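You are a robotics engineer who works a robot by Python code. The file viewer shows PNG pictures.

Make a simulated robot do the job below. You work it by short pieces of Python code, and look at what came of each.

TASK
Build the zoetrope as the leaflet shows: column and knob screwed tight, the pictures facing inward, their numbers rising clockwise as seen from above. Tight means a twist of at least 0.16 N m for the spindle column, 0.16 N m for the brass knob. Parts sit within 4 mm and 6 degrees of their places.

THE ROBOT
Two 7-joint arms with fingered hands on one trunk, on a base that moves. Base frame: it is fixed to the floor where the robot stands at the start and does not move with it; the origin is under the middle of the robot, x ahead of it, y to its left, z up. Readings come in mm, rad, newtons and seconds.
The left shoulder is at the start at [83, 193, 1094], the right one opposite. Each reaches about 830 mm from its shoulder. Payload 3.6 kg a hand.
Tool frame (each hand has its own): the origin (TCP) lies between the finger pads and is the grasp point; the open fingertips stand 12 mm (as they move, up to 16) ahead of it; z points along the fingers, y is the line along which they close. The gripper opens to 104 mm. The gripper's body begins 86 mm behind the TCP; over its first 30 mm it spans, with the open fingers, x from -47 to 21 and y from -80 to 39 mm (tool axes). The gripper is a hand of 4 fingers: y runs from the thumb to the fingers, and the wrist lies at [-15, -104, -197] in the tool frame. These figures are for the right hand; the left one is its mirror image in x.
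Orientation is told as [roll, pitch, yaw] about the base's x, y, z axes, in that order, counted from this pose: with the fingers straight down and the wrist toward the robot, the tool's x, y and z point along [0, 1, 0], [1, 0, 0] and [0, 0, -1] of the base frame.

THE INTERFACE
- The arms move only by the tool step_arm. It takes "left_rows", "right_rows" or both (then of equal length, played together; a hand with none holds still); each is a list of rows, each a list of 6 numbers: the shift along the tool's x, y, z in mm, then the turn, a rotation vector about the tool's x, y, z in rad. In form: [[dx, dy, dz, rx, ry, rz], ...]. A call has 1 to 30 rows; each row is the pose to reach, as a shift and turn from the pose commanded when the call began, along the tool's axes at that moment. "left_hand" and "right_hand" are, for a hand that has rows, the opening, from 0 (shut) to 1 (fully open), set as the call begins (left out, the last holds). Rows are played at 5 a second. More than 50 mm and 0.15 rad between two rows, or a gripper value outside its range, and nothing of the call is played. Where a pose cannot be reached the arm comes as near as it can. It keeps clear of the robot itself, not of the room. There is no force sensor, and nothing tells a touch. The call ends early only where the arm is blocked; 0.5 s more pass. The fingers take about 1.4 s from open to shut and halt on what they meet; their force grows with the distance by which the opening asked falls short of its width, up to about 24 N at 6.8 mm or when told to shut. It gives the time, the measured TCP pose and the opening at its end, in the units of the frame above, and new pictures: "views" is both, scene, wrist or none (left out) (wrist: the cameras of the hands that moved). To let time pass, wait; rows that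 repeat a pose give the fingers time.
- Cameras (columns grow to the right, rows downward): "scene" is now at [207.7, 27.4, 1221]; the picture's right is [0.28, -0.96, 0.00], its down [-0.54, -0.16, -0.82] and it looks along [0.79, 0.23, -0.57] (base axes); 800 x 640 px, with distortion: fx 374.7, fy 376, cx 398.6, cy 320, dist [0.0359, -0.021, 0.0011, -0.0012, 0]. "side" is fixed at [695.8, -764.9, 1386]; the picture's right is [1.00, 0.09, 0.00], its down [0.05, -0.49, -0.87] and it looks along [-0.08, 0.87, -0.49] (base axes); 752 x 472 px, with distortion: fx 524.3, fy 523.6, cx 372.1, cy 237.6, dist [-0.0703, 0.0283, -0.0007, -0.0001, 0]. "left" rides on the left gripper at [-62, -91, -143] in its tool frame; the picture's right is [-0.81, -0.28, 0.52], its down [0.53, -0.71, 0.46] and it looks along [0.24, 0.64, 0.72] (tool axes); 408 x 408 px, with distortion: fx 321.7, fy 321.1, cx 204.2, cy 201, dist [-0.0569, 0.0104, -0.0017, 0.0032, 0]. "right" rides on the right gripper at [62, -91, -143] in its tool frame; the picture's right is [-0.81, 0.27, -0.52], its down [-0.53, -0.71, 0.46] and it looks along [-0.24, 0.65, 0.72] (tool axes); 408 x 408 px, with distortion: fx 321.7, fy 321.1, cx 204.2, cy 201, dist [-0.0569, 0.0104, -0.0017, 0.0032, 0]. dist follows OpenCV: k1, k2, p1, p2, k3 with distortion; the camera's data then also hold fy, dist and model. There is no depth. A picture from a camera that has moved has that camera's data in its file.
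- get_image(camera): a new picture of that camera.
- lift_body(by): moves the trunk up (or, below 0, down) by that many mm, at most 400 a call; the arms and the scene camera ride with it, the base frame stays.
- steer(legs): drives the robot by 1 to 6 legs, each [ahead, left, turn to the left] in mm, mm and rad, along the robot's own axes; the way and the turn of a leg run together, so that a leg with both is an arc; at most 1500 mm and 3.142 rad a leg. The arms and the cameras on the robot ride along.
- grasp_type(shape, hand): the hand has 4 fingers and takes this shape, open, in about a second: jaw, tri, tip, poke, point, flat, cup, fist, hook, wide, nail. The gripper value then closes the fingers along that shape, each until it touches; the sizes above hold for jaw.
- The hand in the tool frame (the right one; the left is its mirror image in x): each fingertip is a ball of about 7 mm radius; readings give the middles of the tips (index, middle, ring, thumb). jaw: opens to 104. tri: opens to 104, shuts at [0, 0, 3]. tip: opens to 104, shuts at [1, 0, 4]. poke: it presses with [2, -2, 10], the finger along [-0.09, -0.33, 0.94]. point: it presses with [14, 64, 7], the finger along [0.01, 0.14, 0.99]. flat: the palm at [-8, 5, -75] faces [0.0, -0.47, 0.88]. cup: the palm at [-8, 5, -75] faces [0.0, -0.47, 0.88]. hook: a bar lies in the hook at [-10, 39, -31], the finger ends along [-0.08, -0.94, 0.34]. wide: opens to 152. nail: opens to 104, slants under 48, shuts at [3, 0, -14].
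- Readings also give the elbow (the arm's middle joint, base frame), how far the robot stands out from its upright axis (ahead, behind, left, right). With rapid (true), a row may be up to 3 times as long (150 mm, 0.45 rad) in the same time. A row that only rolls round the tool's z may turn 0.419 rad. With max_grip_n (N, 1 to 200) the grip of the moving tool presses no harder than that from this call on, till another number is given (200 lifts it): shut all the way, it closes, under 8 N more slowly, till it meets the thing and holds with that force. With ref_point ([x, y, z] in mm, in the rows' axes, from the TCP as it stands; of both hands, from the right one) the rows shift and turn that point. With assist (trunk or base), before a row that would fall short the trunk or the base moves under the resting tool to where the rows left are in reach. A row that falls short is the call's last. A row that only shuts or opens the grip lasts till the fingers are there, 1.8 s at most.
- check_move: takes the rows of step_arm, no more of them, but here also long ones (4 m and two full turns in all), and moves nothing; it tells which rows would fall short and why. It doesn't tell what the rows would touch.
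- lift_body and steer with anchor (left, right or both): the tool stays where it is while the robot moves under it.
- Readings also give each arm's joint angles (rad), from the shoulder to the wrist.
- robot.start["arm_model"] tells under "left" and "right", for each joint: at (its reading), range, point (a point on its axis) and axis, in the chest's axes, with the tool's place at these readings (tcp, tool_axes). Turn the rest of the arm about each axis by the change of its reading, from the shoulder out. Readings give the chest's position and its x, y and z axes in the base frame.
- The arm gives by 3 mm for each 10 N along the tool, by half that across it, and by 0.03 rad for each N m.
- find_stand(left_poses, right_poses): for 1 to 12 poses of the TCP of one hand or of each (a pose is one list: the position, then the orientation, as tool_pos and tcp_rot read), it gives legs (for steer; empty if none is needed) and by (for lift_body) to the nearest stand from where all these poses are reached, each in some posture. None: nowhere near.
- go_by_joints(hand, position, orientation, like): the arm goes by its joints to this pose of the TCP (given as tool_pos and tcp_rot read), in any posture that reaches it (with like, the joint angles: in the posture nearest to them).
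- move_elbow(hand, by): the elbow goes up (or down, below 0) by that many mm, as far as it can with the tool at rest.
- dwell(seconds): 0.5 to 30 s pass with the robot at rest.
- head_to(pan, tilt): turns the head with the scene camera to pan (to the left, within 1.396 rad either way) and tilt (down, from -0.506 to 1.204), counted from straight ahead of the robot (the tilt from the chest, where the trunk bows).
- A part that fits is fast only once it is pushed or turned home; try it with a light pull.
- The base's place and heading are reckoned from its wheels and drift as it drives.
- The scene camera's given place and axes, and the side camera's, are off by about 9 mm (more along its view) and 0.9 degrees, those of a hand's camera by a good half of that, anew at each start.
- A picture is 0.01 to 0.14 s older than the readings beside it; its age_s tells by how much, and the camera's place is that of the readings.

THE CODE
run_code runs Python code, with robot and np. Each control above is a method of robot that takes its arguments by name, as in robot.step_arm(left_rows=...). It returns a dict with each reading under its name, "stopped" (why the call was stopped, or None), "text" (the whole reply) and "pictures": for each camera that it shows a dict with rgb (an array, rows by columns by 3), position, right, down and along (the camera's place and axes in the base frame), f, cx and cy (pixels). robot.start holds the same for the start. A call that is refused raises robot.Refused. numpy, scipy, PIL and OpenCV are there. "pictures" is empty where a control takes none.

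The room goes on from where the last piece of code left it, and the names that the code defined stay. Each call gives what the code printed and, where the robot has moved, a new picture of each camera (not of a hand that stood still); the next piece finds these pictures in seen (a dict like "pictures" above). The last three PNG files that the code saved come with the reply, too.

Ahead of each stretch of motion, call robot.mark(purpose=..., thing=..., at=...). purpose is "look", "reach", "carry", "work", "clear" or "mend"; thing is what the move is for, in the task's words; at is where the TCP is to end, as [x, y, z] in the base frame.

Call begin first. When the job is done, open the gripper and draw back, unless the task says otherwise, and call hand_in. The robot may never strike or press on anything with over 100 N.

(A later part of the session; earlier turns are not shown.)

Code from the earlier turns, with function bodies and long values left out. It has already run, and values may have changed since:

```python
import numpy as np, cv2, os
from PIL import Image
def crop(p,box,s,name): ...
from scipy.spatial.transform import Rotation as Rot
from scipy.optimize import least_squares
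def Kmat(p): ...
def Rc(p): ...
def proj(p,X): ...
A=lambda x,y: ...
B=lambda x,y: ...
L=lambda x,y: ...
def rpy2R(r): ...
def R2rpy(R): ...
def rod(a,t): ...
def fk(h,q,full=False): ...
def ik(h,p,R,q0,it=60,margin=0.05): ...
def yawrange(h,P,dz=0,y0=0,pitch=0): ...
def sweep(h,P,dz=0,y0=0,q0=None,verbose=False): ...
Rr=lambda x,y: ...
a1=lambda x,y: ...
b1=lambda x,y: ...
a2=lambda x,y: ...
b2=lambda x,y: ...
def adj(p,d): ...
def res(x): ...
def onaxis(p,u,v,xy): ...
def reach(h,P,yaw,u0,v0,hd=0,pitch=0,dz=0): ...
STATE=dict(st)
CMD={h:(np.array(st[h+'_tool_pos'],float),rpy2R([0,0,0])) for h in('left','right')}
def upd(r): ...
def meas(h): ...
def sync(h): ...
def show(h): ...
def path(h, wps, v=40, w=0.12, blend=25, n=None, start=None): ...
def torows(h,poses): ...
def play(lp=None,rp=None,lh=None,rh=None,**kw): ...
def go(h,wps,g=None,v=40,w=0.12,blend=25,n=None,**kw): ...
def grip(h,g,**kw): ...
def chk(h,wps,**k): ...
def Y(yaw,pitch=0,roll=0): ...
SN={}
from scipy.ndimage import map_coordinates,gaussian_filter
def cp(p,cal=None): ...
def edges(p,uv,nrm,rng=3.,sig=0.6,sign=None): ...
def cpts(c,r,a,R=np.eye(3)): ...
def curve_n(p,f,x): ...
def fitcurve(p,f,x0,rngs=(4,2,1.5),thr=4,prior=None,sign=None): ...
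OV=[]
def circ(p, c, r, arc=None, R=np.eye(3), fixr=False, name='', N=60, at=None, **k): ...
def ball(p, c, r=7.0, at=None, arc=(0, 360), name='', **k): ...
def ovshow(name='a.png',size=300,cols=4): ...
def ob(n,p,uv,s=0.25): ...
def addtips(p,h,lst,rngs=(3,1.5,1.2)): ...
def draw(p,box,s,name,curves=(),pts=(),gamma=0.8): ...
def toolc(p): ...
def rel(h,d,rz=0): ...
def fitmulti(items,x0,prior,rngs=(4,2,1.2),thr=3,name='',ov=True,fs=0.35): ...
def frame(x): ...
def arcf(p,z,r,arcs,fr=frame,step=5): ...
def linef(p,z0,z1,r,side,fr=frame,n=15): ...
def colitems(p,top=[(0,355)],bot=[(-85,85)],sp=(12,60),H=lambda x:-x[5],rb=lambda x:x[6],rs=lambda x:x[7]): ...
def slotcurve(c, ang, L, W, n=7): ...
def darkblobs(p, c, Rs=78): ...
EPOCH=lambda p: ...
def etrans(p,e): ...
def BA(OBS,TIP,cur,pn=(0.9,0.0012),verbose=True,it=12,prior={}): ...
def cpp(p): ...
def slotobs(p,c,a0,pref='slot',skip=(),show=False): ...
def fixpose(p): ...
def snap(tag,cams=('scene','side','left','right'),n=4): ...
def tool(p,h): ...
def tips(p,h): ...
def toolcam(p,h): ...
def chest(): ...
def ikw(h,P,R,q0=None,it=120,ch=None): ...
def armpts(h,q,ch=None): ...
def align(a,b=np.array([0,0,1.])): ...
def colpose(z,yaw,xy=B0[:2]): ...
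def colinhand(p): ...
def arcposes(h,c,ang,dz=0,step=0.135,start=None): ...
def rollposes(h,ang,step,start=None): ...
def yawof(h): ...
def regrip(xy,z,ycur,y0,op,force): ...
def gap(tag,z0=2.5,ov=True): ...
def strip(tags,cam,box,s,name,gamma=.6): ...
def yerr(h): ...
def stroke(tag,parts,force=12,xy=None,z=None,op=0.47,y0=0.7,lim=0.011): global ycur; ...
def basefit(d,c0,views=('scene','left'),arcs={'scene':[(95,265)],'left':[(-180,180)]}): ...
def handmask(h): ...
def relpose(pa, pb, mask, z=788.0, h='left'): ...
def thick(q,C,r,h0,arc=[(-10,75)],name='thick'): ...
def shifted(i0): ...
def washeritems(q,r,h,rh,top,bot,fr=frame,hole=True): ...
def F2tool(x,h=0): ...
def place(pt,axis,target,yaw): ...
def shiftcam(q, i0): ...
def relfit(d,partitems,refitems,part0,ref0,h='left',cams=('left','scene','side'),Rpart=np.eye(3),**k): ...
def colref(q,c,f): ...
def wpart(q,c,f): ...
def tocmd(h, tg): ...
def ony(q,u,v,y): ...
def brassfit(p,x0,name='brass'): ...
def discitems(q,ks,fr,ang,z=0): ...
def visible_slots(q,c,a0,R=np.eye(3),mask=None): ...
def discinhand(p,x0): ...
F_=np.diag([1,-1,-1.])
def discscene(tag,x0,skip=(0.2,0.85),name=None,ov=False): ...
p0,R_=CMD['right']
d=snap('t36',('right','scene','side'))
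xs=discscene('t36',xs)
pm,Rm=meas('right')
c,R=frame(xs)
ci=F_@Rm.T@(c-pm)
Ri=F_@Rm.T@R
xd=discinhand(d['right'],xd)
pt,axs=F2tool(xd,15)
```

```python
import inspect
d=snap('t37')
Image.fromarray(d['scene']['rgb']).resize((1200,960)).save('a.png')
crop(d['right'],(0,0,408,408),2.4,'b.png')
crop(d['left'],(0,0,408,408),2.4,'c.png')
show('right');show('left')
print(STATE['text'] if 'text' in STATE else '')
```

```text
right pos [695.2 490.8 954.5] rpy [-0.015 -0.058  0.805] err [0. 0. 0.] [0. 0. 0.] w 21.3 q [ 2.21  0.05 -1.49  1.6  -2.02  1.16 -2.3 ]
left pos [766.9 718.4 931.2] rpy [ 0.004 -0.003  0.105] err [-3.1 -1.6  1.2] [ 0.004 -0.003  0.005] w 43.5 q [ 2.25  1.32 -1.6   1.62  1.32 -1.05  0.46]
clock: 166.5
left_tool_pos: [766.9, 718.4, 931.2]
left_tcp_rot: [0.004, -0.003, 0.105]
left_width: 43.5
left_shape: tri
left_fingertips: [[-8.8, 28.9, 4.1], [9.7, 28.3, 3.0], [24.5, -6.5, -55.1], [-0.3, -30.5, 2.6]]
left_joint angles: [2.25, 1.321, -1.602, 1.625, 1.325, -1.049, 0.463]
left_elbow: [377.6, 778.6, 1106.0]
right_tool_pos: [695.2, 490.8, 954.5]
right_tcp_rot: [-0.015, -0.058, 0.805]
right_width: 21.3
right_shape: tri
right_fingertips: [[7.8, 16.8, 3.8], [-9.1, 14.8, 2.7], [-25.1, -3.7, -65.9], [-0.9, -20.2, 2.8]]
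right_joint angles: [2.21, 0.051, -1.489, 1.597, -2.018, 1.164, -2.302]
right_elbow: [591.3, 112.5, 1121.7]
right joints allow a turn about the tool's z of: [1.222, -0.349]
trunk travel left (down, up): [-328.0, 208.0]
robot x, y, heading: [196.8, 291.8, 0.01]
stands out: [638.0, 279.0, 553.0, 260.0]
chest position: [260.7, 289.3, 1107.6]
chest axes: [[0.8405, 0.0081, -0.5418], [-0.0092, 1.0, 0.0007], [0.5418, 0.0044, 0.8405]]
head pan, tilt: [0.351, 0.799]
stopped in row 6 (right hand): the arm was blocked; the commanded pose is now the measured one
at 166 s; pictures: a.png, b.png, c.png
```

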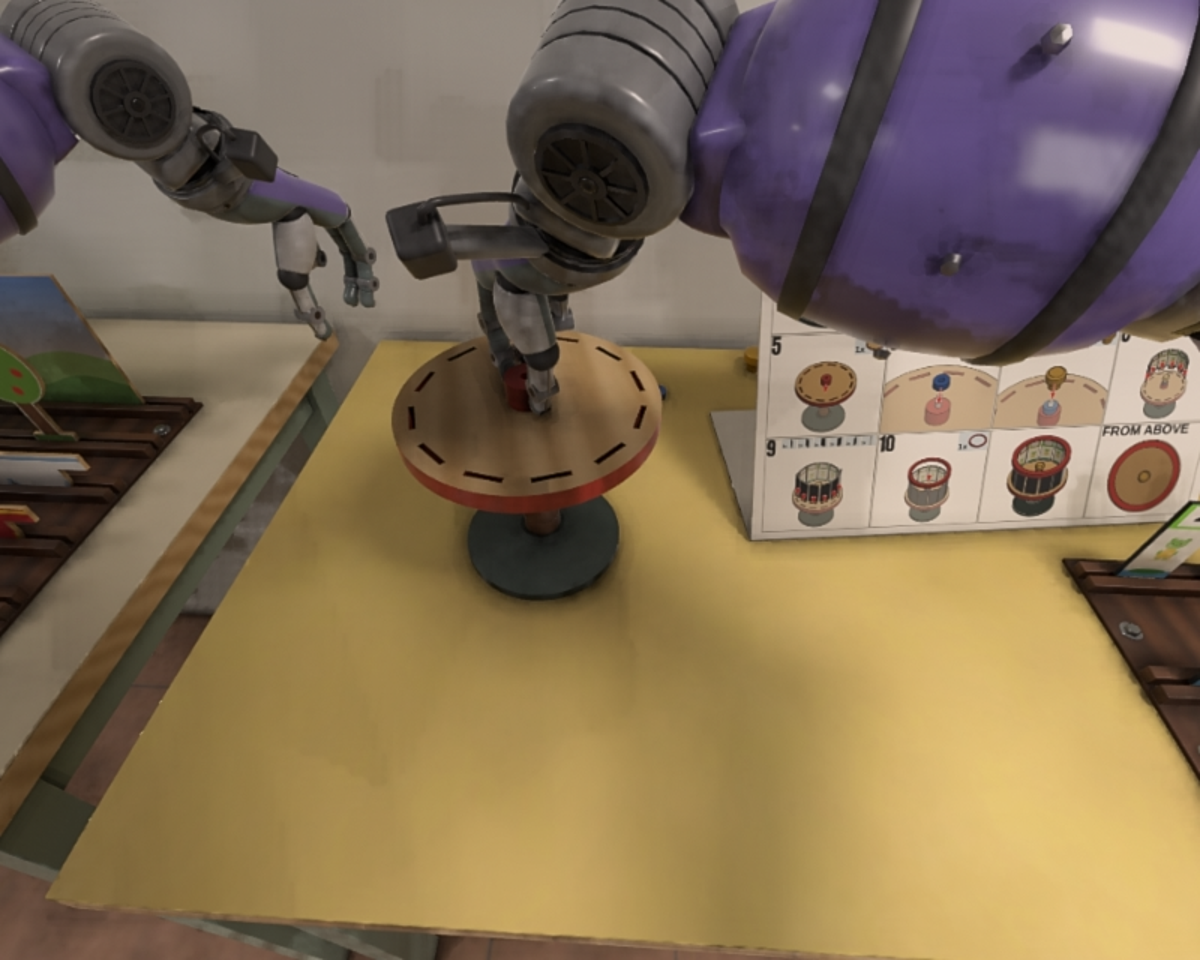

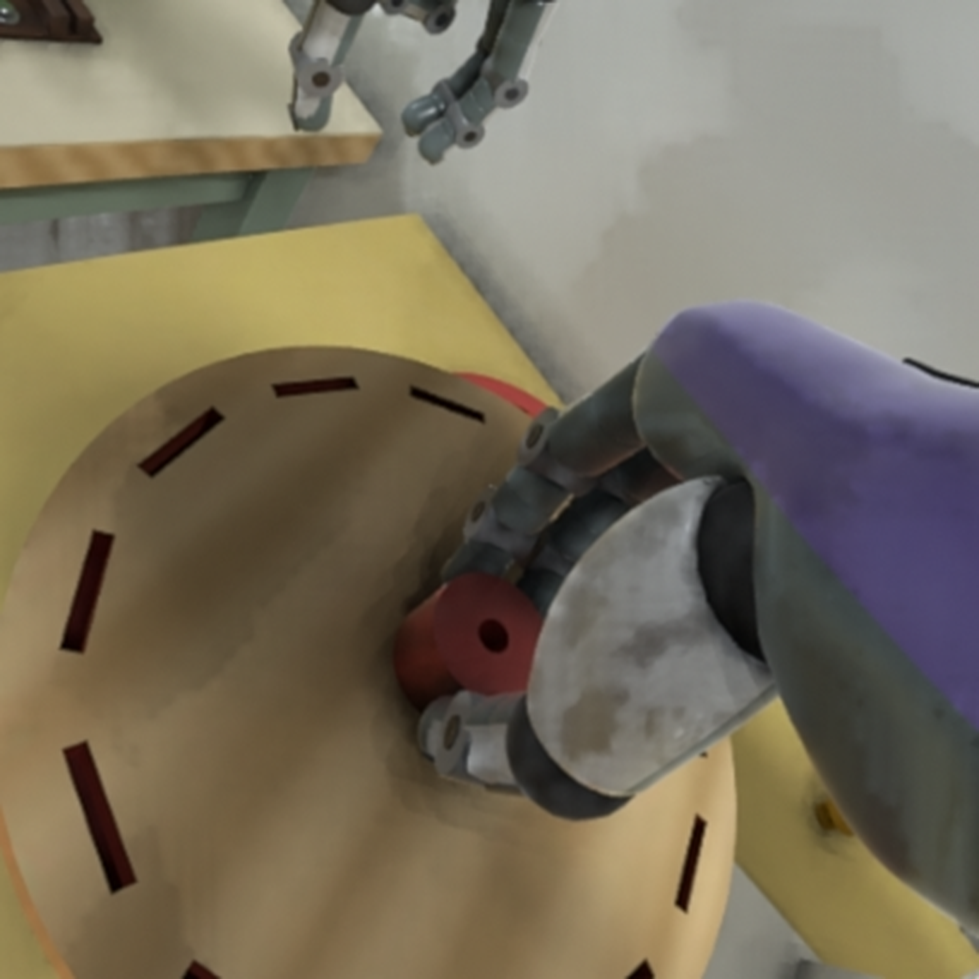

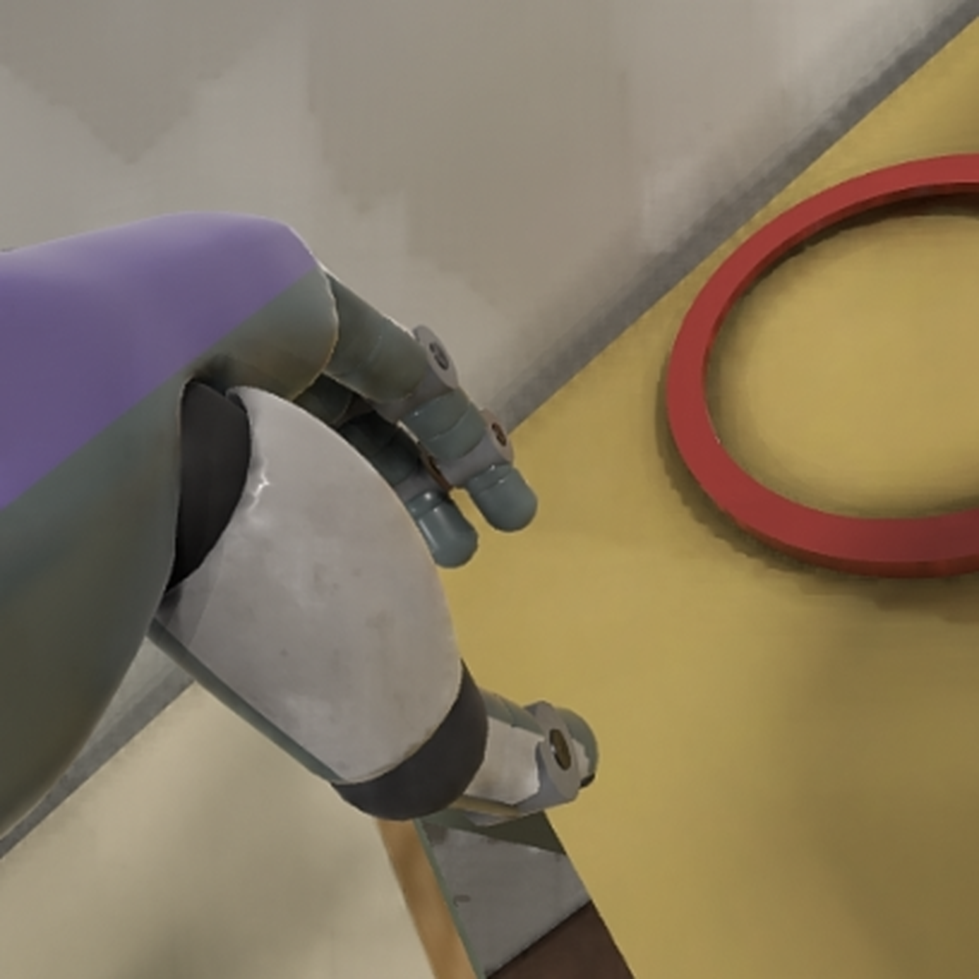

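```python
xs=discscene('t37',[693.68,491.03,940.57,-0.002,-0.004,0.091],ov=True)
print(xs)
```

```text
t37 [693.671 491.026 940.577  -0.002  -0.004   0.091] +- [0.279 0.17  0.244 0.001 0.001 0.001] inl 216/220 md 0.10
[693.671 491.026 940.577  -0.002  -0.004   0.091]
at 166 s; pictures: none, as the robot has not moved
```

```python
P0w,R0w=CMD['right'][0].copy(),CMD['right'][1].copy()
e2=np.array([0.89,0.456,0]);e1=np.array([-0.456,0.89,0]);ez=np.array([0,0,1.])
def wig(offs,tag,rz=None):
    global xs
    ps=[(P0w+a*e1+b*e2+c*ez,R0w) for a,b,c in offs]
    play(rp=ps);snap(tag,('scene','right'));xs=discscene(tag,xs)
    d=xs[:3]-xs0[:3];c,R=frame(xs);db=(c-R[:,2]*15)-(xs0[:3]-frame(xs0)[1][:,2]*15)
    print('top e1,e2,z',round(d@e1,2),round(d@e2,2),round(d[2],2),' bottom',round(db@e1,2),round(db@e2,2))
xs0=xs.copy()
robot.mark(purpose='mend',thing='slotted disc',at=[693.5,490.5,910])
wig([(0.75,0,-0.5),(1.5,0,-1)],'t38')
```

```text
right pos [695.9 490.9 953.3] rpy [-0.017 -0.058  0.805] err [ 1.4 -1.2 -0.2] [-0.001 -0.001 -0.   ] w 21.3 q [ 2.21  0.05 -1.49  1.6  -2.02  1.16 -2.3 ]
t38 [693.68  491.33  940.319  -0.016  -0.02    0.095] +- [0.277 0.167 0.243 0.001 0.001 0.001] inl 215/220 md 0.09
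top e1,e2,z 0.27 0.15 -0.26  bottom -0.02 0.26
at 167 s; pictures: scene, side
```

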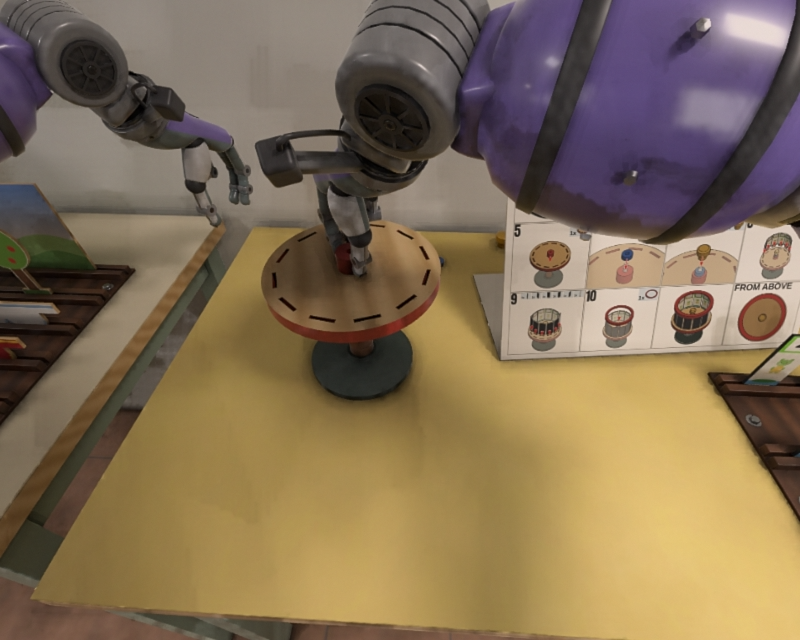

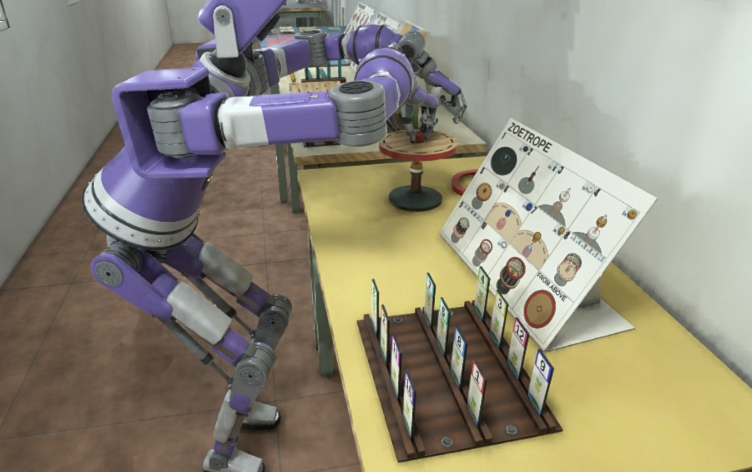

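```python
wig([(0,0,-1),(-1.5,0,-1)],'t39')
```

```text
right pos [695.6 490.7 954. ] rpy [-0.016 -0.059  0.805] err [-0.3  1.2  0.5] [ 0.    -0.001 -0.   ] w 21.3 q [ 2.21  0.05 -1.49  1.6  -2.02  1.16 -2.3 ]
t39 [693.976 491.142 940.22   -0.001  -0.007   0.098] +- [0.288 0.175 0.252 0.001 0.002 0.001] inl 215/220 md 0.09
top e1,e2,z -0.04 0.32 -0.36  bottom -0.03 0.38
at 168 s; pictures: scene, side
```

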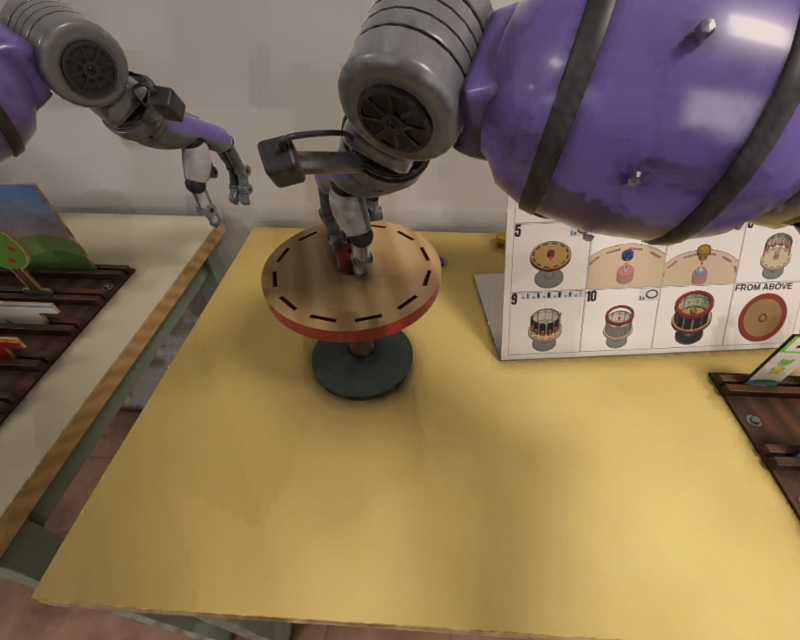

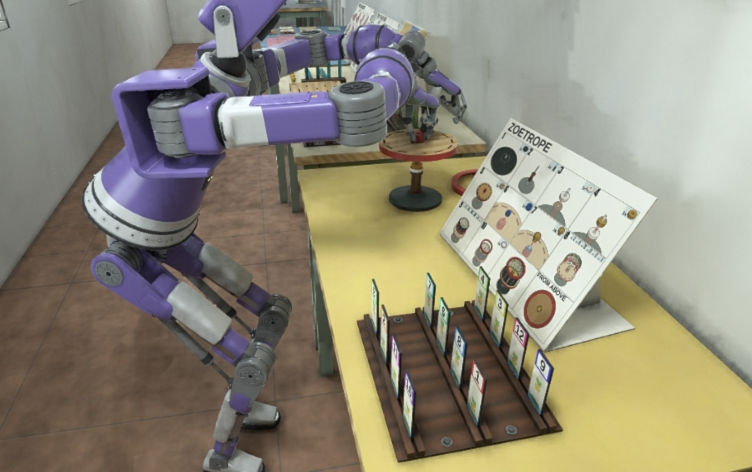

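```python
xd0=[1.44,2.27,-13.7,0.057,-0.01,-2.284]
def handfromdisc(tag,xs_=None):
    x=discscene(tag,xs) if xs_ is None else xs_
    xd_=discinhand(SN[tag]['right'],xd0)
    c,R=frame(x);Rw=R@Rot.from_euler('z',x[5]).as_matrix()
    cd,Rd=frame(xd_);Rd=Rd@Rot.from_euler('z',xd_[5]).as_matrix()
    RF=Rw@Rd.T;P=c-RF@cd
    print(tag,'hand',P.round(2),R2rpy(RF@F_).round(4),'e1,e2',round((P-P0w)@e1,2),round((P-P0w)@e2,2),'z',round(P[2]-P0w[2],2))
    return P
for t_ in ['t37','t38','t39']: handfromdisc(t_)
print(robot.start['text'][:3000])
```

```text
t37 [693.687 491.036 940.561  -0.002  -0.004   0.091] +- [0.278 0.17  0.244 0.001 0.001 0.001] inl 216/220 md 0.10
disc [  1.435   2.276 -13.735   0.057  -0.01   -2.284] +- [0.05  0.112 0.137 0.003 0.002 0.001] inl 124/124 md 0.18
t37 hand [695.59 491.24 954.42] [-0.015 -0.058  0.804] e1,e2 0.21 0.55 z -0.08
t38 [693.693 491.338 940.306  -0.016  -0.02    0.095] +- [0.277 0.167 0.244 0.001 0.001 0.001] inl 215/220 md 0.09
disc [  0.985   2.503 -13.628   0.057   0.008  -2.278] +- [0.048 0.102 0.132 0.003 0.002 0.001] inl 123/124 md 0.15
t38 hand [695.41 492.02 954.07] [-0.017 -0.06   0.804] e1,e2 0.99 0.74 z -0.43
t39 [693.959 491.134 940.234  -0.001  -0.007   0.098] +- [0.287 0.175 0.252 0.001 0.002 0.001] inl 215/220 md 0.09
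disc [  1.355   2.308 -13.664   0.056  -0.011  -2.277] +- [0.051 0.116 0.146 0.004 0.002 0.001] inl 121/124 md 0.19
t39 hand [695.8  491.42 954.03] [-0.017 -0.06   0.804] e1,e2 0.28 0.81 z -0.47
clock: 0.0
left_tool_pos: [495.1, 306.2, 1033.4]
left_tcp_rot: [-0.002, -0.001, -0.001]
left_width: 103.8
left_shape: jaw
left_fingertips: [[-6.7, 57.7, 3.0], [11.1, 59.1, 4.5], [28.9, 61.0, 0.0], [-0.1, -59.3, 2.4]]
left_joint angles: [1.553, 1.002, -0.276, 2.054, 1.127, -1.899, 0.585]
left_elbow: [239.5, 452.7, 1017.0]
right_tool_pos: [541.6, -126.9, 1062.6]
right_tcp_rot: [-0.001, 0.0, 0.0]
right_width: 103.9
right_shape: jaw
right_fingertips: [[5.3, 57.5, 3.9], [-10.7, 59.1, 3.5], [-28.1, 58.9, 0.5], [-0.3, -59.0, 1.2]]
right_joint angles: [2.091, 0.651, -0.93, 1.911, -2.047, 1.88, -2.138]
right_elbow: [345.4, -365.8, 1095.5]
trunk travel left (down, up): [-325.0, 211.0]
robot x, y, heading: [-0.2, -1.5, 0.0]
stands out: [618.0, 279.0, 530.0, 438.0]
chest position: [65.8, -0.7, 1105.6]
chest axes: [[0.8388, 0.0, -0.5444], [0.0, 1.0, 0.0], [0.5444, 0.0, 0.8388]]
head pan, tilt: [0.281, 0.6]
at 168 s; pictures: none, as the robot has not moved
```

```python
wig([(-2.5,0,-1),(-3.5,0,-1)],'t40');handfromdisc('t40',xs)
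```

```text
right pos [695.9 489.7 954.8] rpy [-0.015 -0.059  0.807] err [-0.9  2.   1.3] [ 0.001 -0.001  0.002] w 21.3 q [ 2.21  0.06 -1.49  1.6  -2.02  1.16 -2.31]
t40 [694.097 490.753 940.408   0.013   0.005   0.094] +- [0.276 0.166 0.242 0.001 0.001 0.001] inl 214/220 md 0.10
top e1,e2,z -0.44 0.25 -0.17  bottom -0.17 0.24
disc [  1.87    2.325 -13.673   0.055  -0.027  -2.282] +- [0.053 0.117 0.137 0.003 0.002 0.001] inl 123/124 md 0.19
t40 hand [696.33 490.67 954.22] [-0.015 -0.061  0.805] e1,e2 -0.63 0.95 z -0.28
at 168 s; pictures: scene, side
```

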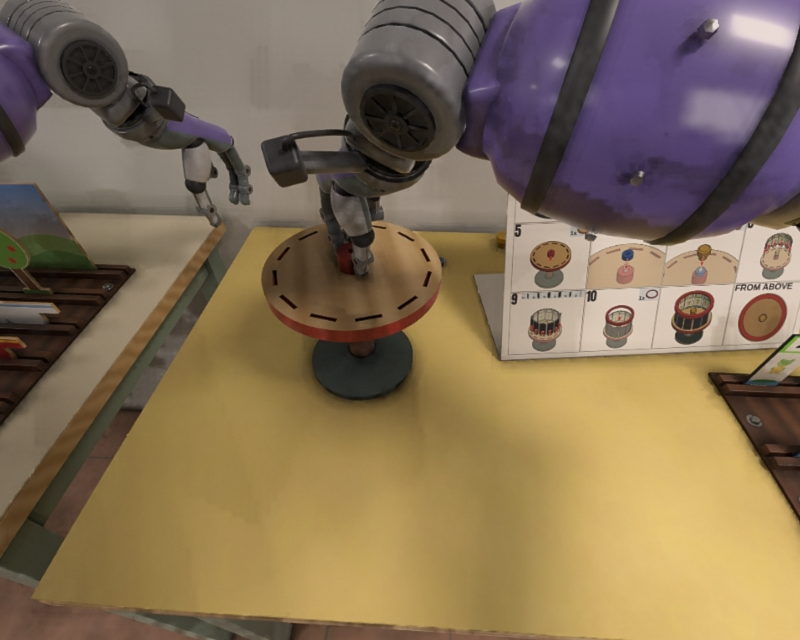

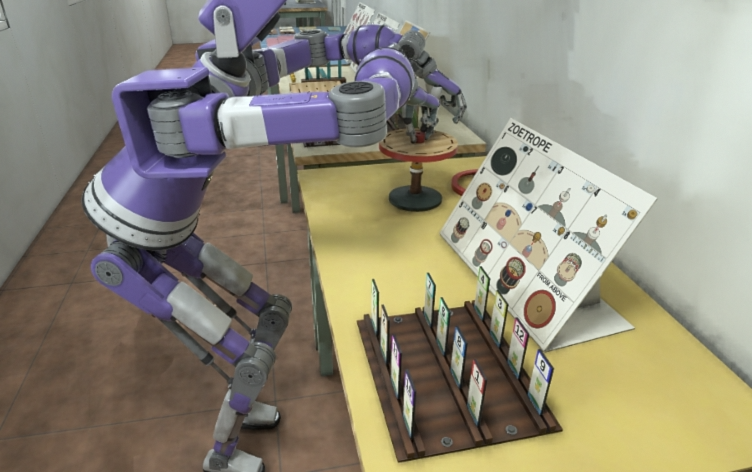

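```python
def shift2(pa,pb,box):
    x0,y0,x1,y1=box;A=gaussian_filter(pa['rgb'].astype(float),(.8,.8,0));B=gaussian_filter(pb['rgb'].astype(float),(.8,.8,0))
    yy,xx=np.mgrid[y0:y1,x0:x1];a=A[y0:y1,x0:x1]
    def rs(x): return (np.stack([map_coordinates(B[...,c],[yy+x[1],xx+x[0]],order=3,mode='nearest') for c in range(3)],-1)*x[2]-a).ravel()
    best=min(((np.abs(rs([i,j,1])).mean(),i,j) for i in range(-6,7,2) for j in range(-6,7,2)))
    s=least_squares(rs,[best[1]+.01,best[2]+.01,1],loss='soft_l1',f_scale=5,diff_step=None,jac=lambda x:np.stack([(rs(x+np.eye(3)[j]*.05)-rs(x-np.eye(3)[j]*.05))/.1 for j in range(3)],1))
    return s.x[:2].round(2)
for nm,bx in dict(cam=(255,135,300,190),thumb=(345,228,376,280),base=(308,350,416,402),leaf=(505,240,600,360),wrist=(355,85,430,152),col=(345,343,380,360)).items():
    print(nm,[shift2(SN['t37']['scene'],SN[t_]['scene'],bx) for t_ in ['t38','t39','t40']])
print(SN['t40']['scene']['position'])
```

```text
cam [array([-1.99,  1.39]), array([0.61, 1.45]), array([3.71, 1.2 ])]
thumb [array([-0.73,  0.44]), array([0.23, 0.42]), array([1.3 , 0.31])]
base [array([-0.12,  0.08]), array([0.11, 0.18]), array([0.28, 0.14])]
leaf [array([-0.25,  0.09]), array([0.08, 0.19]), array([0.18, 0.2 ])]
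wrist [array([-2.05,  1.5 ]), array([0.75, 1.79]), array([3.55, 1.59])]
col [array([-0.2 ,  0.38]), array([-0.07,  0.53]), array([0.14, 0.35])]
[ 391.6  321.3 1204.9]
at 168 s; pictures: none, as the robot has not moved
```

```python
wig([(-1.0,-0.3,-1.5),(-1.0,-0.3,-3),(-1.2,-0.3,-4)],'t41');handfromdisc('t41',xs)
```

```text
right pos [695.3 489.7 953.4] rpy [-0.014 -0.06   0.805] err [-0.2  0.1  2.9] [ 0.002 -0.001  0.   ] w 21.3 q [ 2.21  0.05 -1.49  1.6  -2.02  1.16 -2.3 ]
t41 [693.839 491.081 940.259   0.005  -0.011   0.095] +- [0.278 0.167 0.244 0.001 0.001 0.001] inl 217/220 md 0.09
top e1,e2,z -0.03 0.18 -0.32  bottom 0.02 0.32
disc [  1.488   2.268 -13.493   0.05   -0.011  -2.28 ] +- [0.049 0.104 0.127 0.003 0.002 0.001] inl 121/124 md 0.15
t41 hand [695.76 491.23 953.89] [-0.015 -0.061  0.804] e1,e2 0.13 0.69 z -0.61
at 169 s; pictures: scene, side
```

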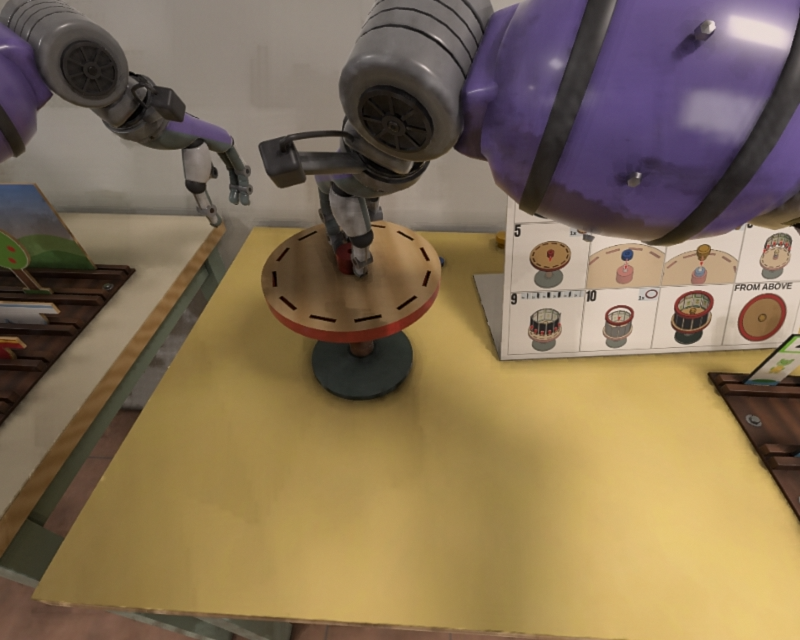

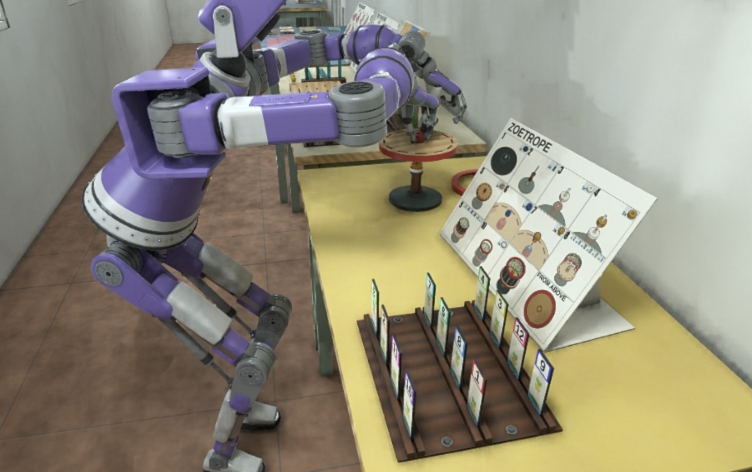

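```python
ims=[];
for tg,dd in SN.items():
    if not tg.startswith('t'): continue
    for c,p in dd.items():
        if c in('left','right'):
            q=cp(p);X_=np.array([[693.4,490.5,925.]]);dist=(X_[0]-q['position'])@q['along']
            if dist>30:
                uv=proj(q,X_)[0]
                if 20<uv[0]<388 and 20<uv[1]<388 and dist<330: print(tg,c,uv.round(),round(dist),np.round(q['position']));ims.append((tg,c,uv,dist))
```

```text
t0 left [251. 228.] 180 [ 615.  423. 1075.]
t1 left [180. 223.] 144 [ 631.  412. 1029.]
t1 right [300.  42.] 230 [552. 265. 911.]
t2 left [150. 201.] 129 [ 631.  411. 1008.]
t3 left [148. 202.] 128 [ 631.  411. 1007.]
t4 left [134. 222.] 126 [ 760.  565. 1007.]
t5 left [147. 203.] 127 [ 659.  395. 1005.]
t60 left [134. 218.] 127 [ 758.  571. 1005.]
t61 left [134. 219.] 125 [ 755.  570. 1004.]
t62 left [131. 219.] 126 [ 757.  572. 1004.]
t7a0 left [142. 198.] 127 [ 658.  393. 1003.]
t70 left [128. 220.] 124 [ 756.  571. 1003.]
t7a1 left [140. 197.] 124 [ 658.  395. 1001.]
t71 left [127. 215.] 122 [ 756.  570. 1000.]
t7a2 left [137. 193.] 124 [658. 394. 999.]
t72 left [125. 214.] 122 [757. 570. 999.]
t8a left [139. 192.] 124 [656. 395. 999.]
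t80 left [128. 195.] 127 [586. 486. 999.]
t81 left [115. 208.] 126 [644. 586. 999.]
t82 left [114. 219.] 124 [ 755.  576. 1000.]
t9 left [135. 190.] 127 [ 767.  567. 1001.]
t10 left [111. 258.] 114 [675. 397. 999.]
t10 right [317.  39.] 227 [544. 269. 904.]
t11 left [110. 258.] 114 [675. 397. 999.]
t11 right [316.  39.] 227 [544. 269. 904.]
t12 left [151. 188.] 139 [ 638.  392. 1010.]
t13 left [152. 194.] 142 [ 641.  390. 1013.]
t13 right [334.  21.] 224 [540. 267. 883.]
t14 left [126. 201.] 123 [652. 395. 998.]
t15a left [124. 198.] 124 [651. 394. 997.]
t150 left [130. 201.] 124 [639. 403. 999.]
t151 left [129. 202.] 124 [627. 411. 998.]
t152 left [126. 202.] 124 [618. 419. 998.]
t153 left [125. 203.] 124 [610. 428. 998.]
t16 left [125. 203.] 124 [609. 428. 998.]
t20 left [230. 265.] 181 [ 615.  431. 1083.]
t21 left [220. 260.] 175 [ 633.  440. 1085.]
t22 left [213. 255.] 166 [ 633.  440. 1075.]
t23 left [197. 248.] 155 [ 632.  438. 1060.]
t28 left [237. 277.] 188 [ 611.  424. 1088.]
t29 left [221. 268.] 178 [ 611.  423. 1072.]
t30 left [163. 232.] 140 [ 612.  423. 1020.]
t33 right [166. 288.] 214 [ 580.  469. 1116.]
t34 right [172. 285.] 207 [ 579.  467. 1105.]
t35 right [175. 280.] 202 [ 580.  465. 1099.]
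t36 right [175. 285.] 201 [ 579.  465. 1097.]
t37 right [175. 285.] 201 [ 579.  465. 1097.]
t38 right [175. 284.] 200 [ 580.  465. 1096.]
t39 right [175. 284.] 200 [ 579.  465. 1097.]
t40 right [173. 283.] 201 [ 580.  463. 1098.]
t41 right [175. 283.] 200 [ 579.  463. 1096.]
at 169 s; pictures: none, as the robot has not moved
```

```python
def mont(items,half,s,name,gamma=.6,cols=3):
    out=[]
    for tg,c,X_ in items:
        p=SN[tg][c];uv=proj(cp(p),np.array([X_],float))[0];b=(int(uv[0]-half),int(uv[1]-half),int(uv[0]+half),int(uv[1]+half))
        im=Image.fromarray(p['rgb']).crop(b).resize((2*half*s,2*half*s),Image.LANCZOS);im=Image.fromarray((255*(np.array(im)/255.)**gamma).astype(np.uint8));ImageDraw.Draw(im).text((3,3),tg+' '+c,fill=(255,255,255));out.append(np.array(im))
    while len(out)%cols: out.append(out[0]*0)
    Image.fromarray(np.vstack([np.hstack(out[i:i+cols]) for i in range(0,len(out),cols)])).save(name)
from PIL import ImageDraw
S_=[693.4,490.5,922]
mont([(t_,'left',S_) for t_ in ['t16','t20','t21','t22','t28','t29']],40,6,'a.png')
mont([(t_,'scene',[693.4,490.5,930]) for t_ in ['t31','t32','t33','t34','t35','t36'] if t_ in SN],90,3,'b.png')
mont([(t_,'side',[693.4,490.5,900]) for t_ in ['t31','t32','t33','t34','t35','t41'] if t_ in SN],50,5,'c.png')
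```

```text
Traceback (most recent call last):
  File "code86", line 13, in <module>
    mont([(t_,'side',[693.4,490.5,900]) for t_ in ['t31','t32','t33','t34','t35','t41'] if t_ in SN],50,5,'c.png')
    ~~~~^^^^^^^^^^^^^^^^^^^^^^^^^^^^^^^^^^^^^^^^^^^^^^^^^^^^^^^^^^^^^^^^^^^^^^^^^^^^^^^^^^^^^^^^^^^^^^^^^^^^^^^^^^
  File "code86", line 5, in mont
    p=SN[tg][c];uv=proj(cp(p),np.array([X_],float))[0];b=(int(uv[0]-half),int(uv[1]-half),int(uv[0]+half),int(uv[1]+half))
      ~~~~~~^^^
KeyError: 'side'
at 169 s; pictures: a.png, b.png
```

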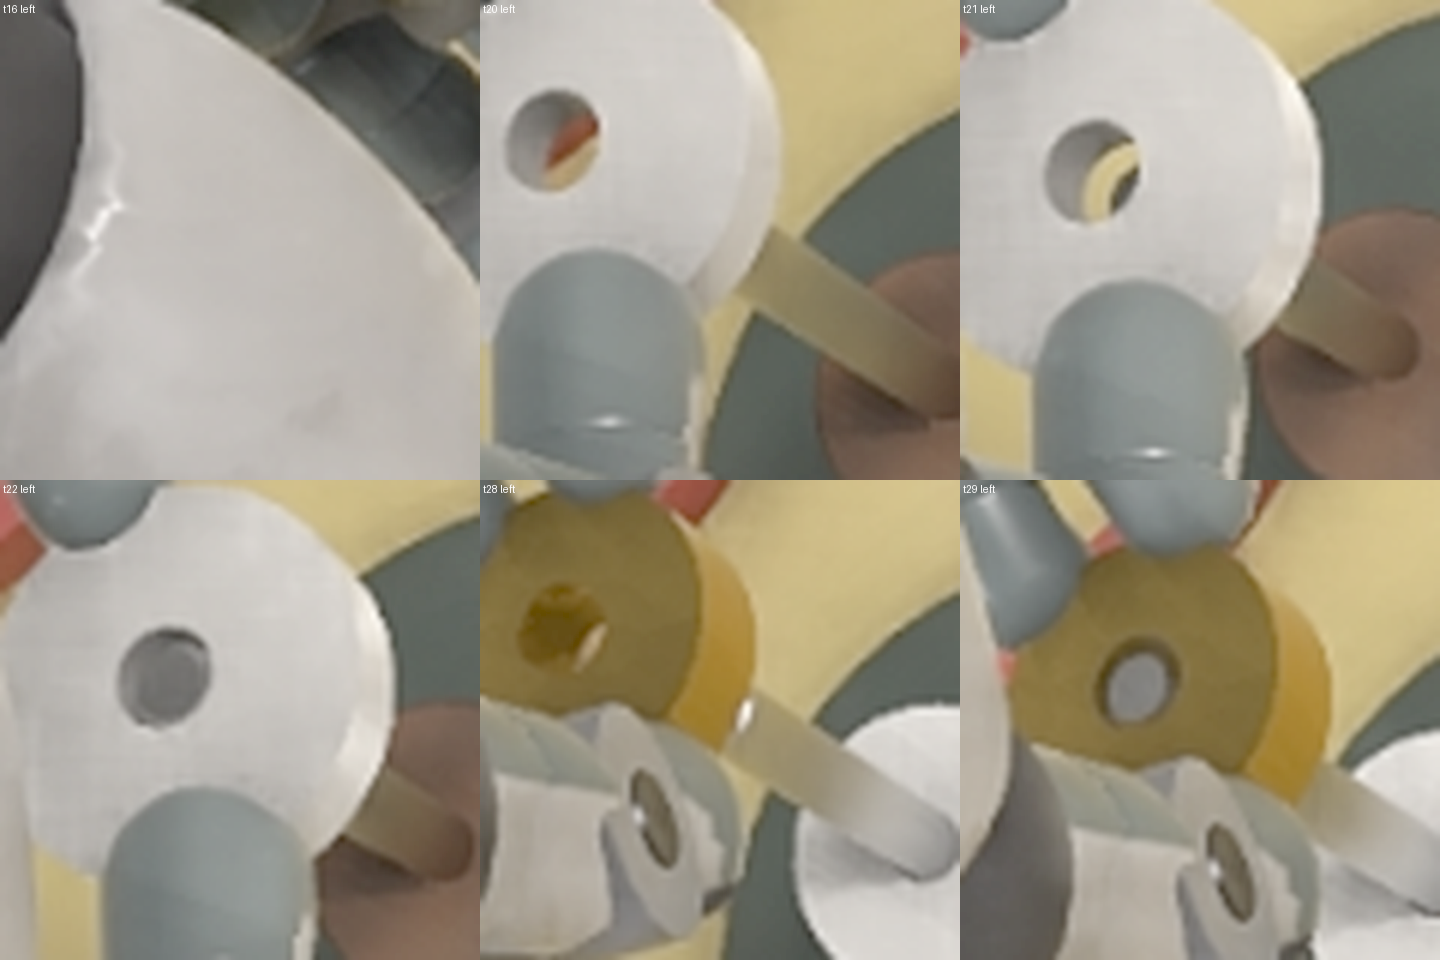

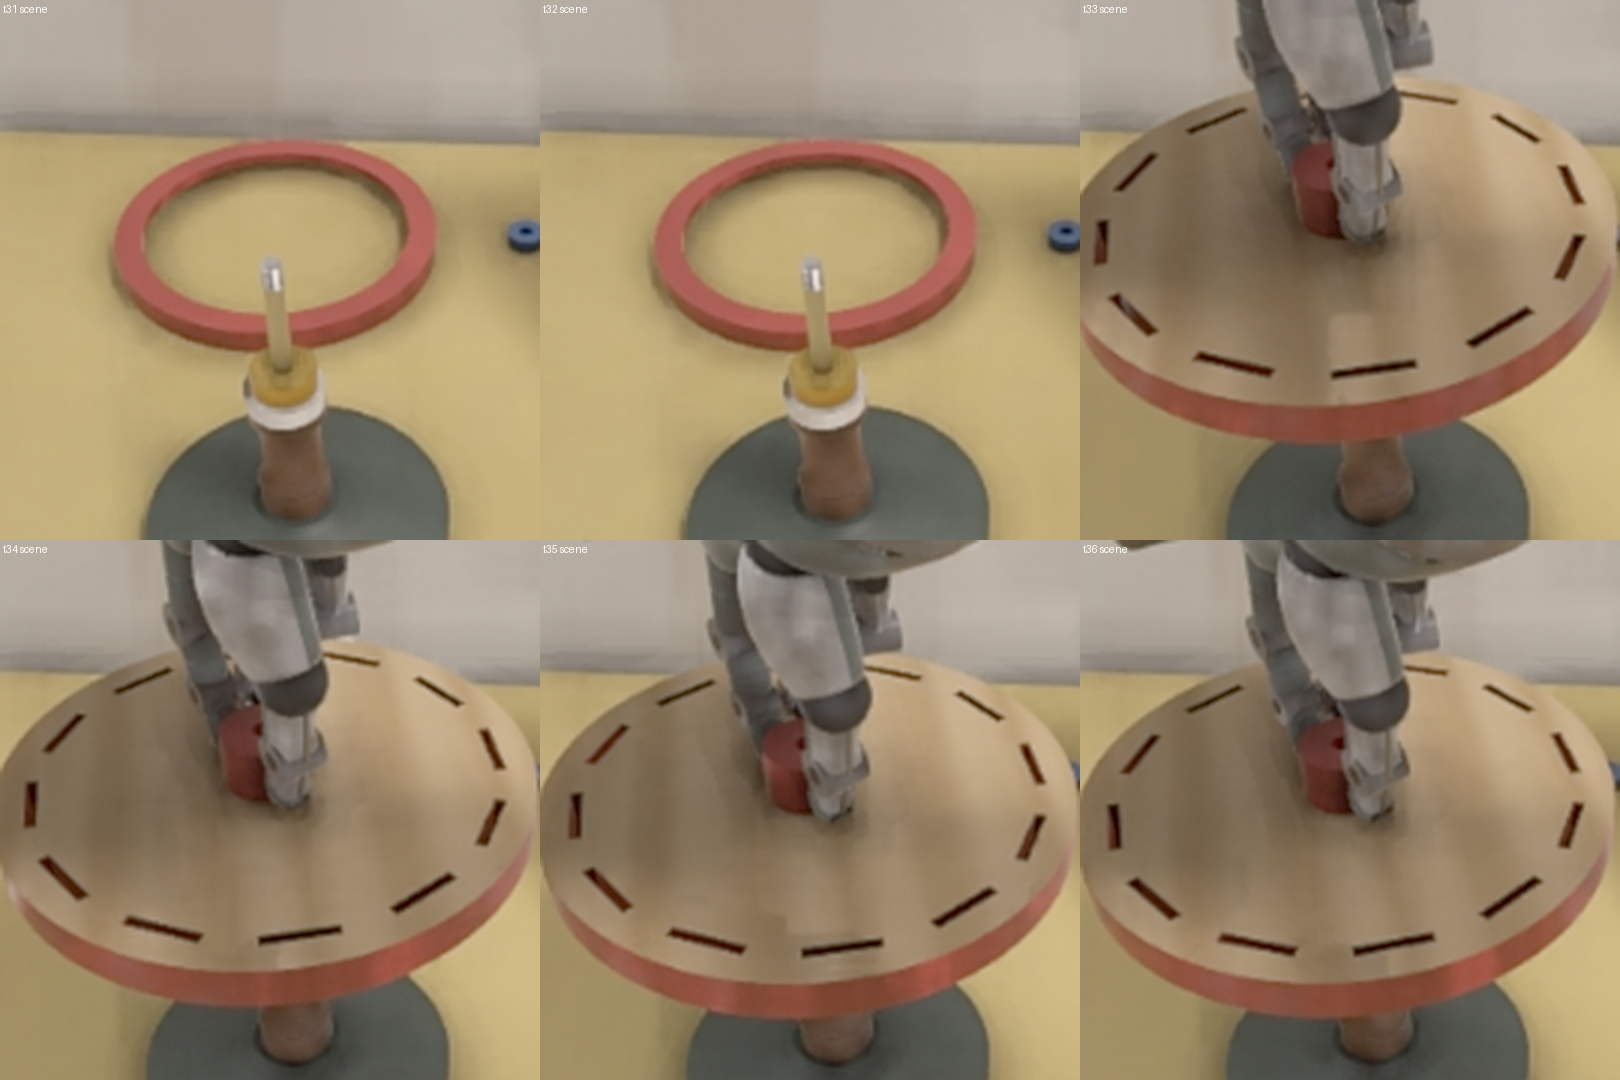

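```python
def camfix(ref,tag):
    # scene camera of tag from static features against the picture ref
    pa=SN[ref]['scene'];pb=SN[tag]['scene'];q=cp(pa)
    m=np.zeros((640,800),np.uint8);m[350:402,308:416]=1;m[245:365,478:790]=1;m[365:520,700:796]=1;m[380:636,20:200]=1;m[590:636,20:796]=1;m[230:330,200:258]=1
    Ia=gaussian_filter(pa['rgb'].astype(float),(1,1,0));Ib=gaussian_filter(pb['rgb'].astype(float),(1,1,0))
    nm=lambda I:np.log(I+8)-gaussian_filter(np.log(I+8),(5,5,0));Ia=nm(Ia);Ib=nm(Ib)
    g=np.sqrt(sum(np.gradient(Ia[...,c],axis=a)**2 for c in range(3) for a in(0,1)));ys,xs_=np.nonzero((g>0.05)&(m>0))
    n=cv2.undistortPoints(np.c_[xs_,ys].astype(float)[:,None],Kmat(q),np.array(q['dist']))[:,0];D=np.c_[n,np.ones(len(n))]@Rc(q);t=(785-q['position'][2])/D[:,2];Xs=q['position']+D*t[:,None]
    uv0=proj(q,Xs);P_=np.array(q['position'])
    sm=lambda I,uv:np.stack([map_coordinates(I[...,c],[uv[:,1],uv[:,0]],order=1,mode='nearest') for c in range(3)],1);A_=sm(Ia,uv0)
    def rs(x):
        Xm=Rot.from_rotvec(x[3:]*1e-3).inv().apply(Xs-P_-x[:3])+P_;return (sm(Ib,proj(q,Xm))-A_).ravel()
    s=least_squares(rs,np.zeros(6)+1e-2,loss='cauchy',f_scale=0.03,x_scale=1.,jac=lambda x:np.stack([(rs(x+np.eye(6)[j]*.1)-rs(x-np.eye(6)[j]*.1))/.2 for j in range(6)],1))
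    q2=dict(q);q2['rgb']=pb['rgb'];q2['position']=P_+s.x[:3];Rr=Rot.from_rotvec(s.x[3:]*1e-3)
    for k in('right','down','along'): q2[k]=Rr.apply(q[k])
    return q2,s.x
def discfix(tag,x0,ref='t37'):
    q,dx=camfix(ref,tag);ks=[k for k in range(12) if not 0.2<((x0[5]+k*np.pi/6)%(2*np.pi))<0.85]
    x=fitmulti(discitems(q,ks,frame,lambda x:x[5]),x0,[2,2,2,.02,.02,.02],name=tag,ov=False)
    d=x[:3]-xs0[:3];print('   cam',dx.round(2),'top e1,e2,z',round(d@e1,2),round(d@e2,2),round(d[2],2),'w_e2',round(x[3:5]@e2[:2],4),'w_e1',round(x[3:5]@e1[:2],4));return x
for t_ in ['t34','t35','t36','t37','t38','t39','t40','t41']:
    x0=xs0.copy()
    if t_=='t34': x0[2]+=7
    discfix(t_,x0)
```

```text
t34 [693.362 490.401 946.844   0.006  -0.001   0.035] +- [0.265 0.164 0.227 0.001 0.001 0.001] inl 218/220 md 0.08
   cam [ 0.61  0.47  0.05 -0.47  0.45  0.46] top e1,e2,z -0.42 -0.56 6.27 w_e2 0.0047 w_e1 -0.004
t35 [693.589 490.163 940.923   0.014   0.005   0.035] +- [0.28  0.171 0.245 0.001 0.001 0.002] inl 217/220 md 0.09
   cam [ 0.61  0.59  0.05 -0.58  0.48  0.51] top e1,e2,z -0.73 -0.47 0.35 w_e2 0.015 w_e1 -0.0017
t36 [693.675 491.028 940.561  -0.002  -0.004   0.091] +- [0.281 0.17  0.246 0.001 0.001 0.001] inl 216/220 md 0.09
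   cam [-0.   -0.01 -0.    0.01 -0.    0.01] top e1,e2,z -0.0 0.0 -0.02 w_e2 -0.004 w_e1 -0.0027
t37 [693.681 491.032 940.565  -0.002  -0.004   0.091] +- [0.28  0.17  0.245 0.001 0.001 0.001] inl 216/220 md 0.10
   cam [ 0. -0. -0.  0. -0.  0.] top e1,e2,z 0.0 0.01 -0.01 w_e2 -0.004 w_e1 -0.0027
t38 [693.354 491.386 940.589  -0.016  -0.02    0.095] +- [0.276 0.167 0.243 0.001 0.001 0.001] inl 215/220 md 0.09
   cam [-0.28 -0.11  0.28  0.01 -0.31 -0.27] top e1,e2,z 0.46 -0.12 0.01 w_e2 -0.0231 w_e1 -0.0108
t39 [693.672 491.058 940.516  -0.     -0.008   0.098] +- [0.286 0.174 0.251 0.001 0.002 0.001] inl 215/220 md 0.09
   cam [-0.12  0.14  0.25 -0.06 -0.18  0.13] top e1,e2,z 0.03 0.02 -0.06 w_e2 -0.0039 w_e1 -0.0068
t40 [693.903 490.778 940.537   0.013   0.004   0.094] +- [0.278 0.167 0.243 0.001 0.002 0.001] inl 213/220 md 0.09
   cam [-0.25  0.37  0.3  -0.32 -0.2   0.14] top e1,e2,z -0.33 0.09 -0.04 w_e2 0.0138 w_e1 -0.0022
t41 [693.706 491.091 940.46    0.005  -0.012   0.095] +- [0.277 0.166 0.243 0.001 0.001 0.001] inl 217/220 md 0.09
   cam [-0.41  0.04  0.33 -0.07 -0.46 -0.28] top e1,e2,z 0.04 0.06 -0.12 w_e2 -0.001 w_e1 -0.0128
at 169 s; pictures: none, as the robot has not moved
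```

```python
piv=np.array([693.6,490.7,930.])
def tilted(w,off):
    Rr=Rot.from_rotvec([w[0],w[1],0]).as_matrix();return (piv+Rr@(P0w-piv)+off,Rr@R0w)
off=-1.0*e1-0.3*e2-3.0*ez
amps=[.035,.06,.07,.07,.07,.07,.07,.07,.07,.06,.03,0];ps=[]
for i,a in enumerate(amps):
    th=i*np.pi/4;ps.append(tilted(a*np.array([np.cos(th),np.sin(th)]),off))
print(robot.check_move(right_rows=torows('right',ps))['text'])
play(rp=ps);snap('t42',('scene','right'));xs=discfix('t42',xs-np.array([0,0,1,0,0,0]));handfromdisc('t42',xs)
```

```text
every row is in reach
right fingertips at the last pose, as now bent (base frame): [[702.0, 509.0, 944.0], [713.0, 496.0, 945.0], [708.0, 469.0, 1013.0], [683.0, 476.0, 943.0]]
right pos [696.5 489.  947.1] rpy [-0.012 -0.054  0.807] err [ 1.1 -0.8 -4.4] [-0.001  0.005  0.002] w 20.9 q [ 2.21  0.05 -1.51  1.6  -2.02  1.15 -2.3 ]
t42 [689.206 490.223 938.592   0.018  -0.008   0.102] +- [0.629 0.267 0.574 0.003 0.004 0.003] inl 119/220 md 0.26
   cam [ 0.32  0.19  0.1  -0.25  0.18  0.18] top e1,e2,z 1.32 -4.34 -1.99 w_e2 0.0125 w_e1 -0.0149
disc [  2.151   2.05  -14.209   0.069   0.009  -2.284] +- [0.051 0.114 0.135 0.003 0.002 0.001] inl 122/124 md 0.19
t42 hand [691.49 489.19 952.89] [ 0.015 -0.087  0.815] e1,e2 0.26 -4.04 z -1.61
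at 172 s; pictures: scene, right, side
```

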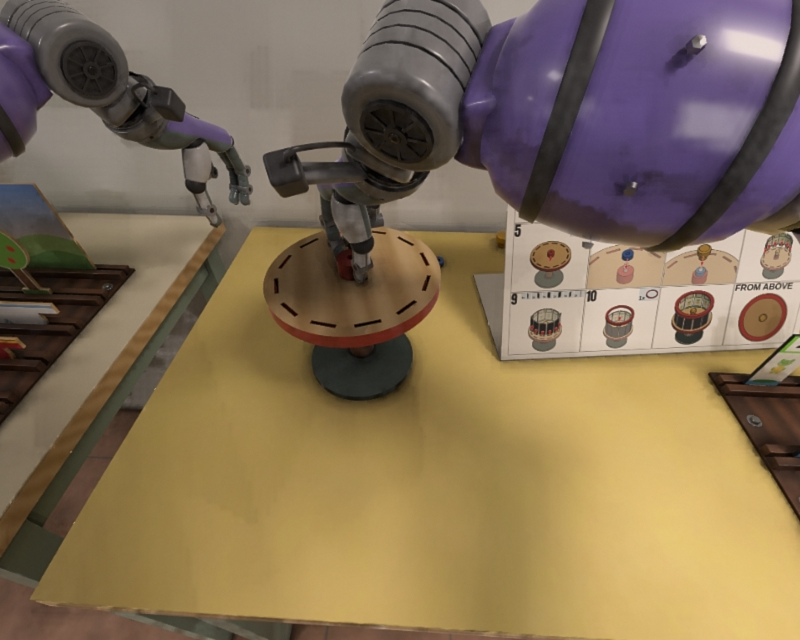

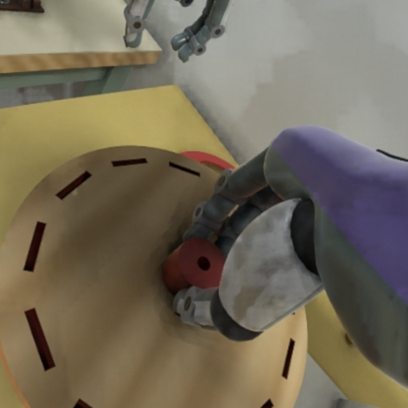

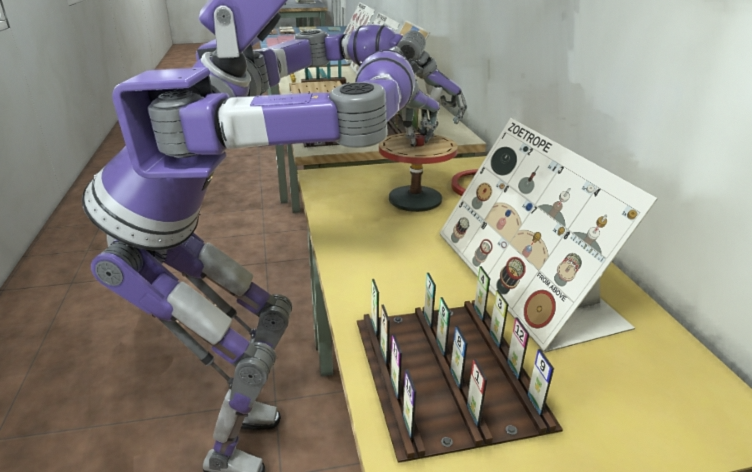

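```python
xs=discfix('t42',np.array([694,490.5,933,0,0,0.1]));xs=discfix('t42',xs);handfromdisc('t42',xs);print(CMD['right'][0],R2rpy(CMD['right'][1]))
```

```text
t42 [693.231 491.057 932.52   -0.024  -0.004   0.09 ] +- [0.278 0.171 0.252 0.001 0.001 0.001] inl 217/220 md 0.10
   cam [ 0.32  0.19  0.1  -0.25  0.18  0.18] top e1,e2,z 0.23 -0.38 -8.06 w_e2 -0.023 w_e1 0.0071
t42 [693.224 491.048 932.529  -0.024  -0.004   0.09 ] +- [0.279 0.171 0.254 0.001 0.001 0.001] inl 217/220 md 0.10
   cam [ 0.32  0.19  0.1  -0.25  0.18  0.18] top e1,e2,z 0.22 -0.39 -8.05 w_e2 -0.0231 w_e1 0.0071
disc [  2.151   2.05  -14.209   0.069   0.009  -2.284] +- [0.051 0.114 0.135 0.003 0.002 0.001] inl 122/124 md 0.19
t42 hand [695.54 490.58 946.85] [-0.011 -0.054  0.804] e1,e2 -0.35 0.2 z -7.65
[695.389 489.773 951.5  ] [-0.015 -0.058  0.805]
at 172 s; pictures: none, as the robot has not moved
```

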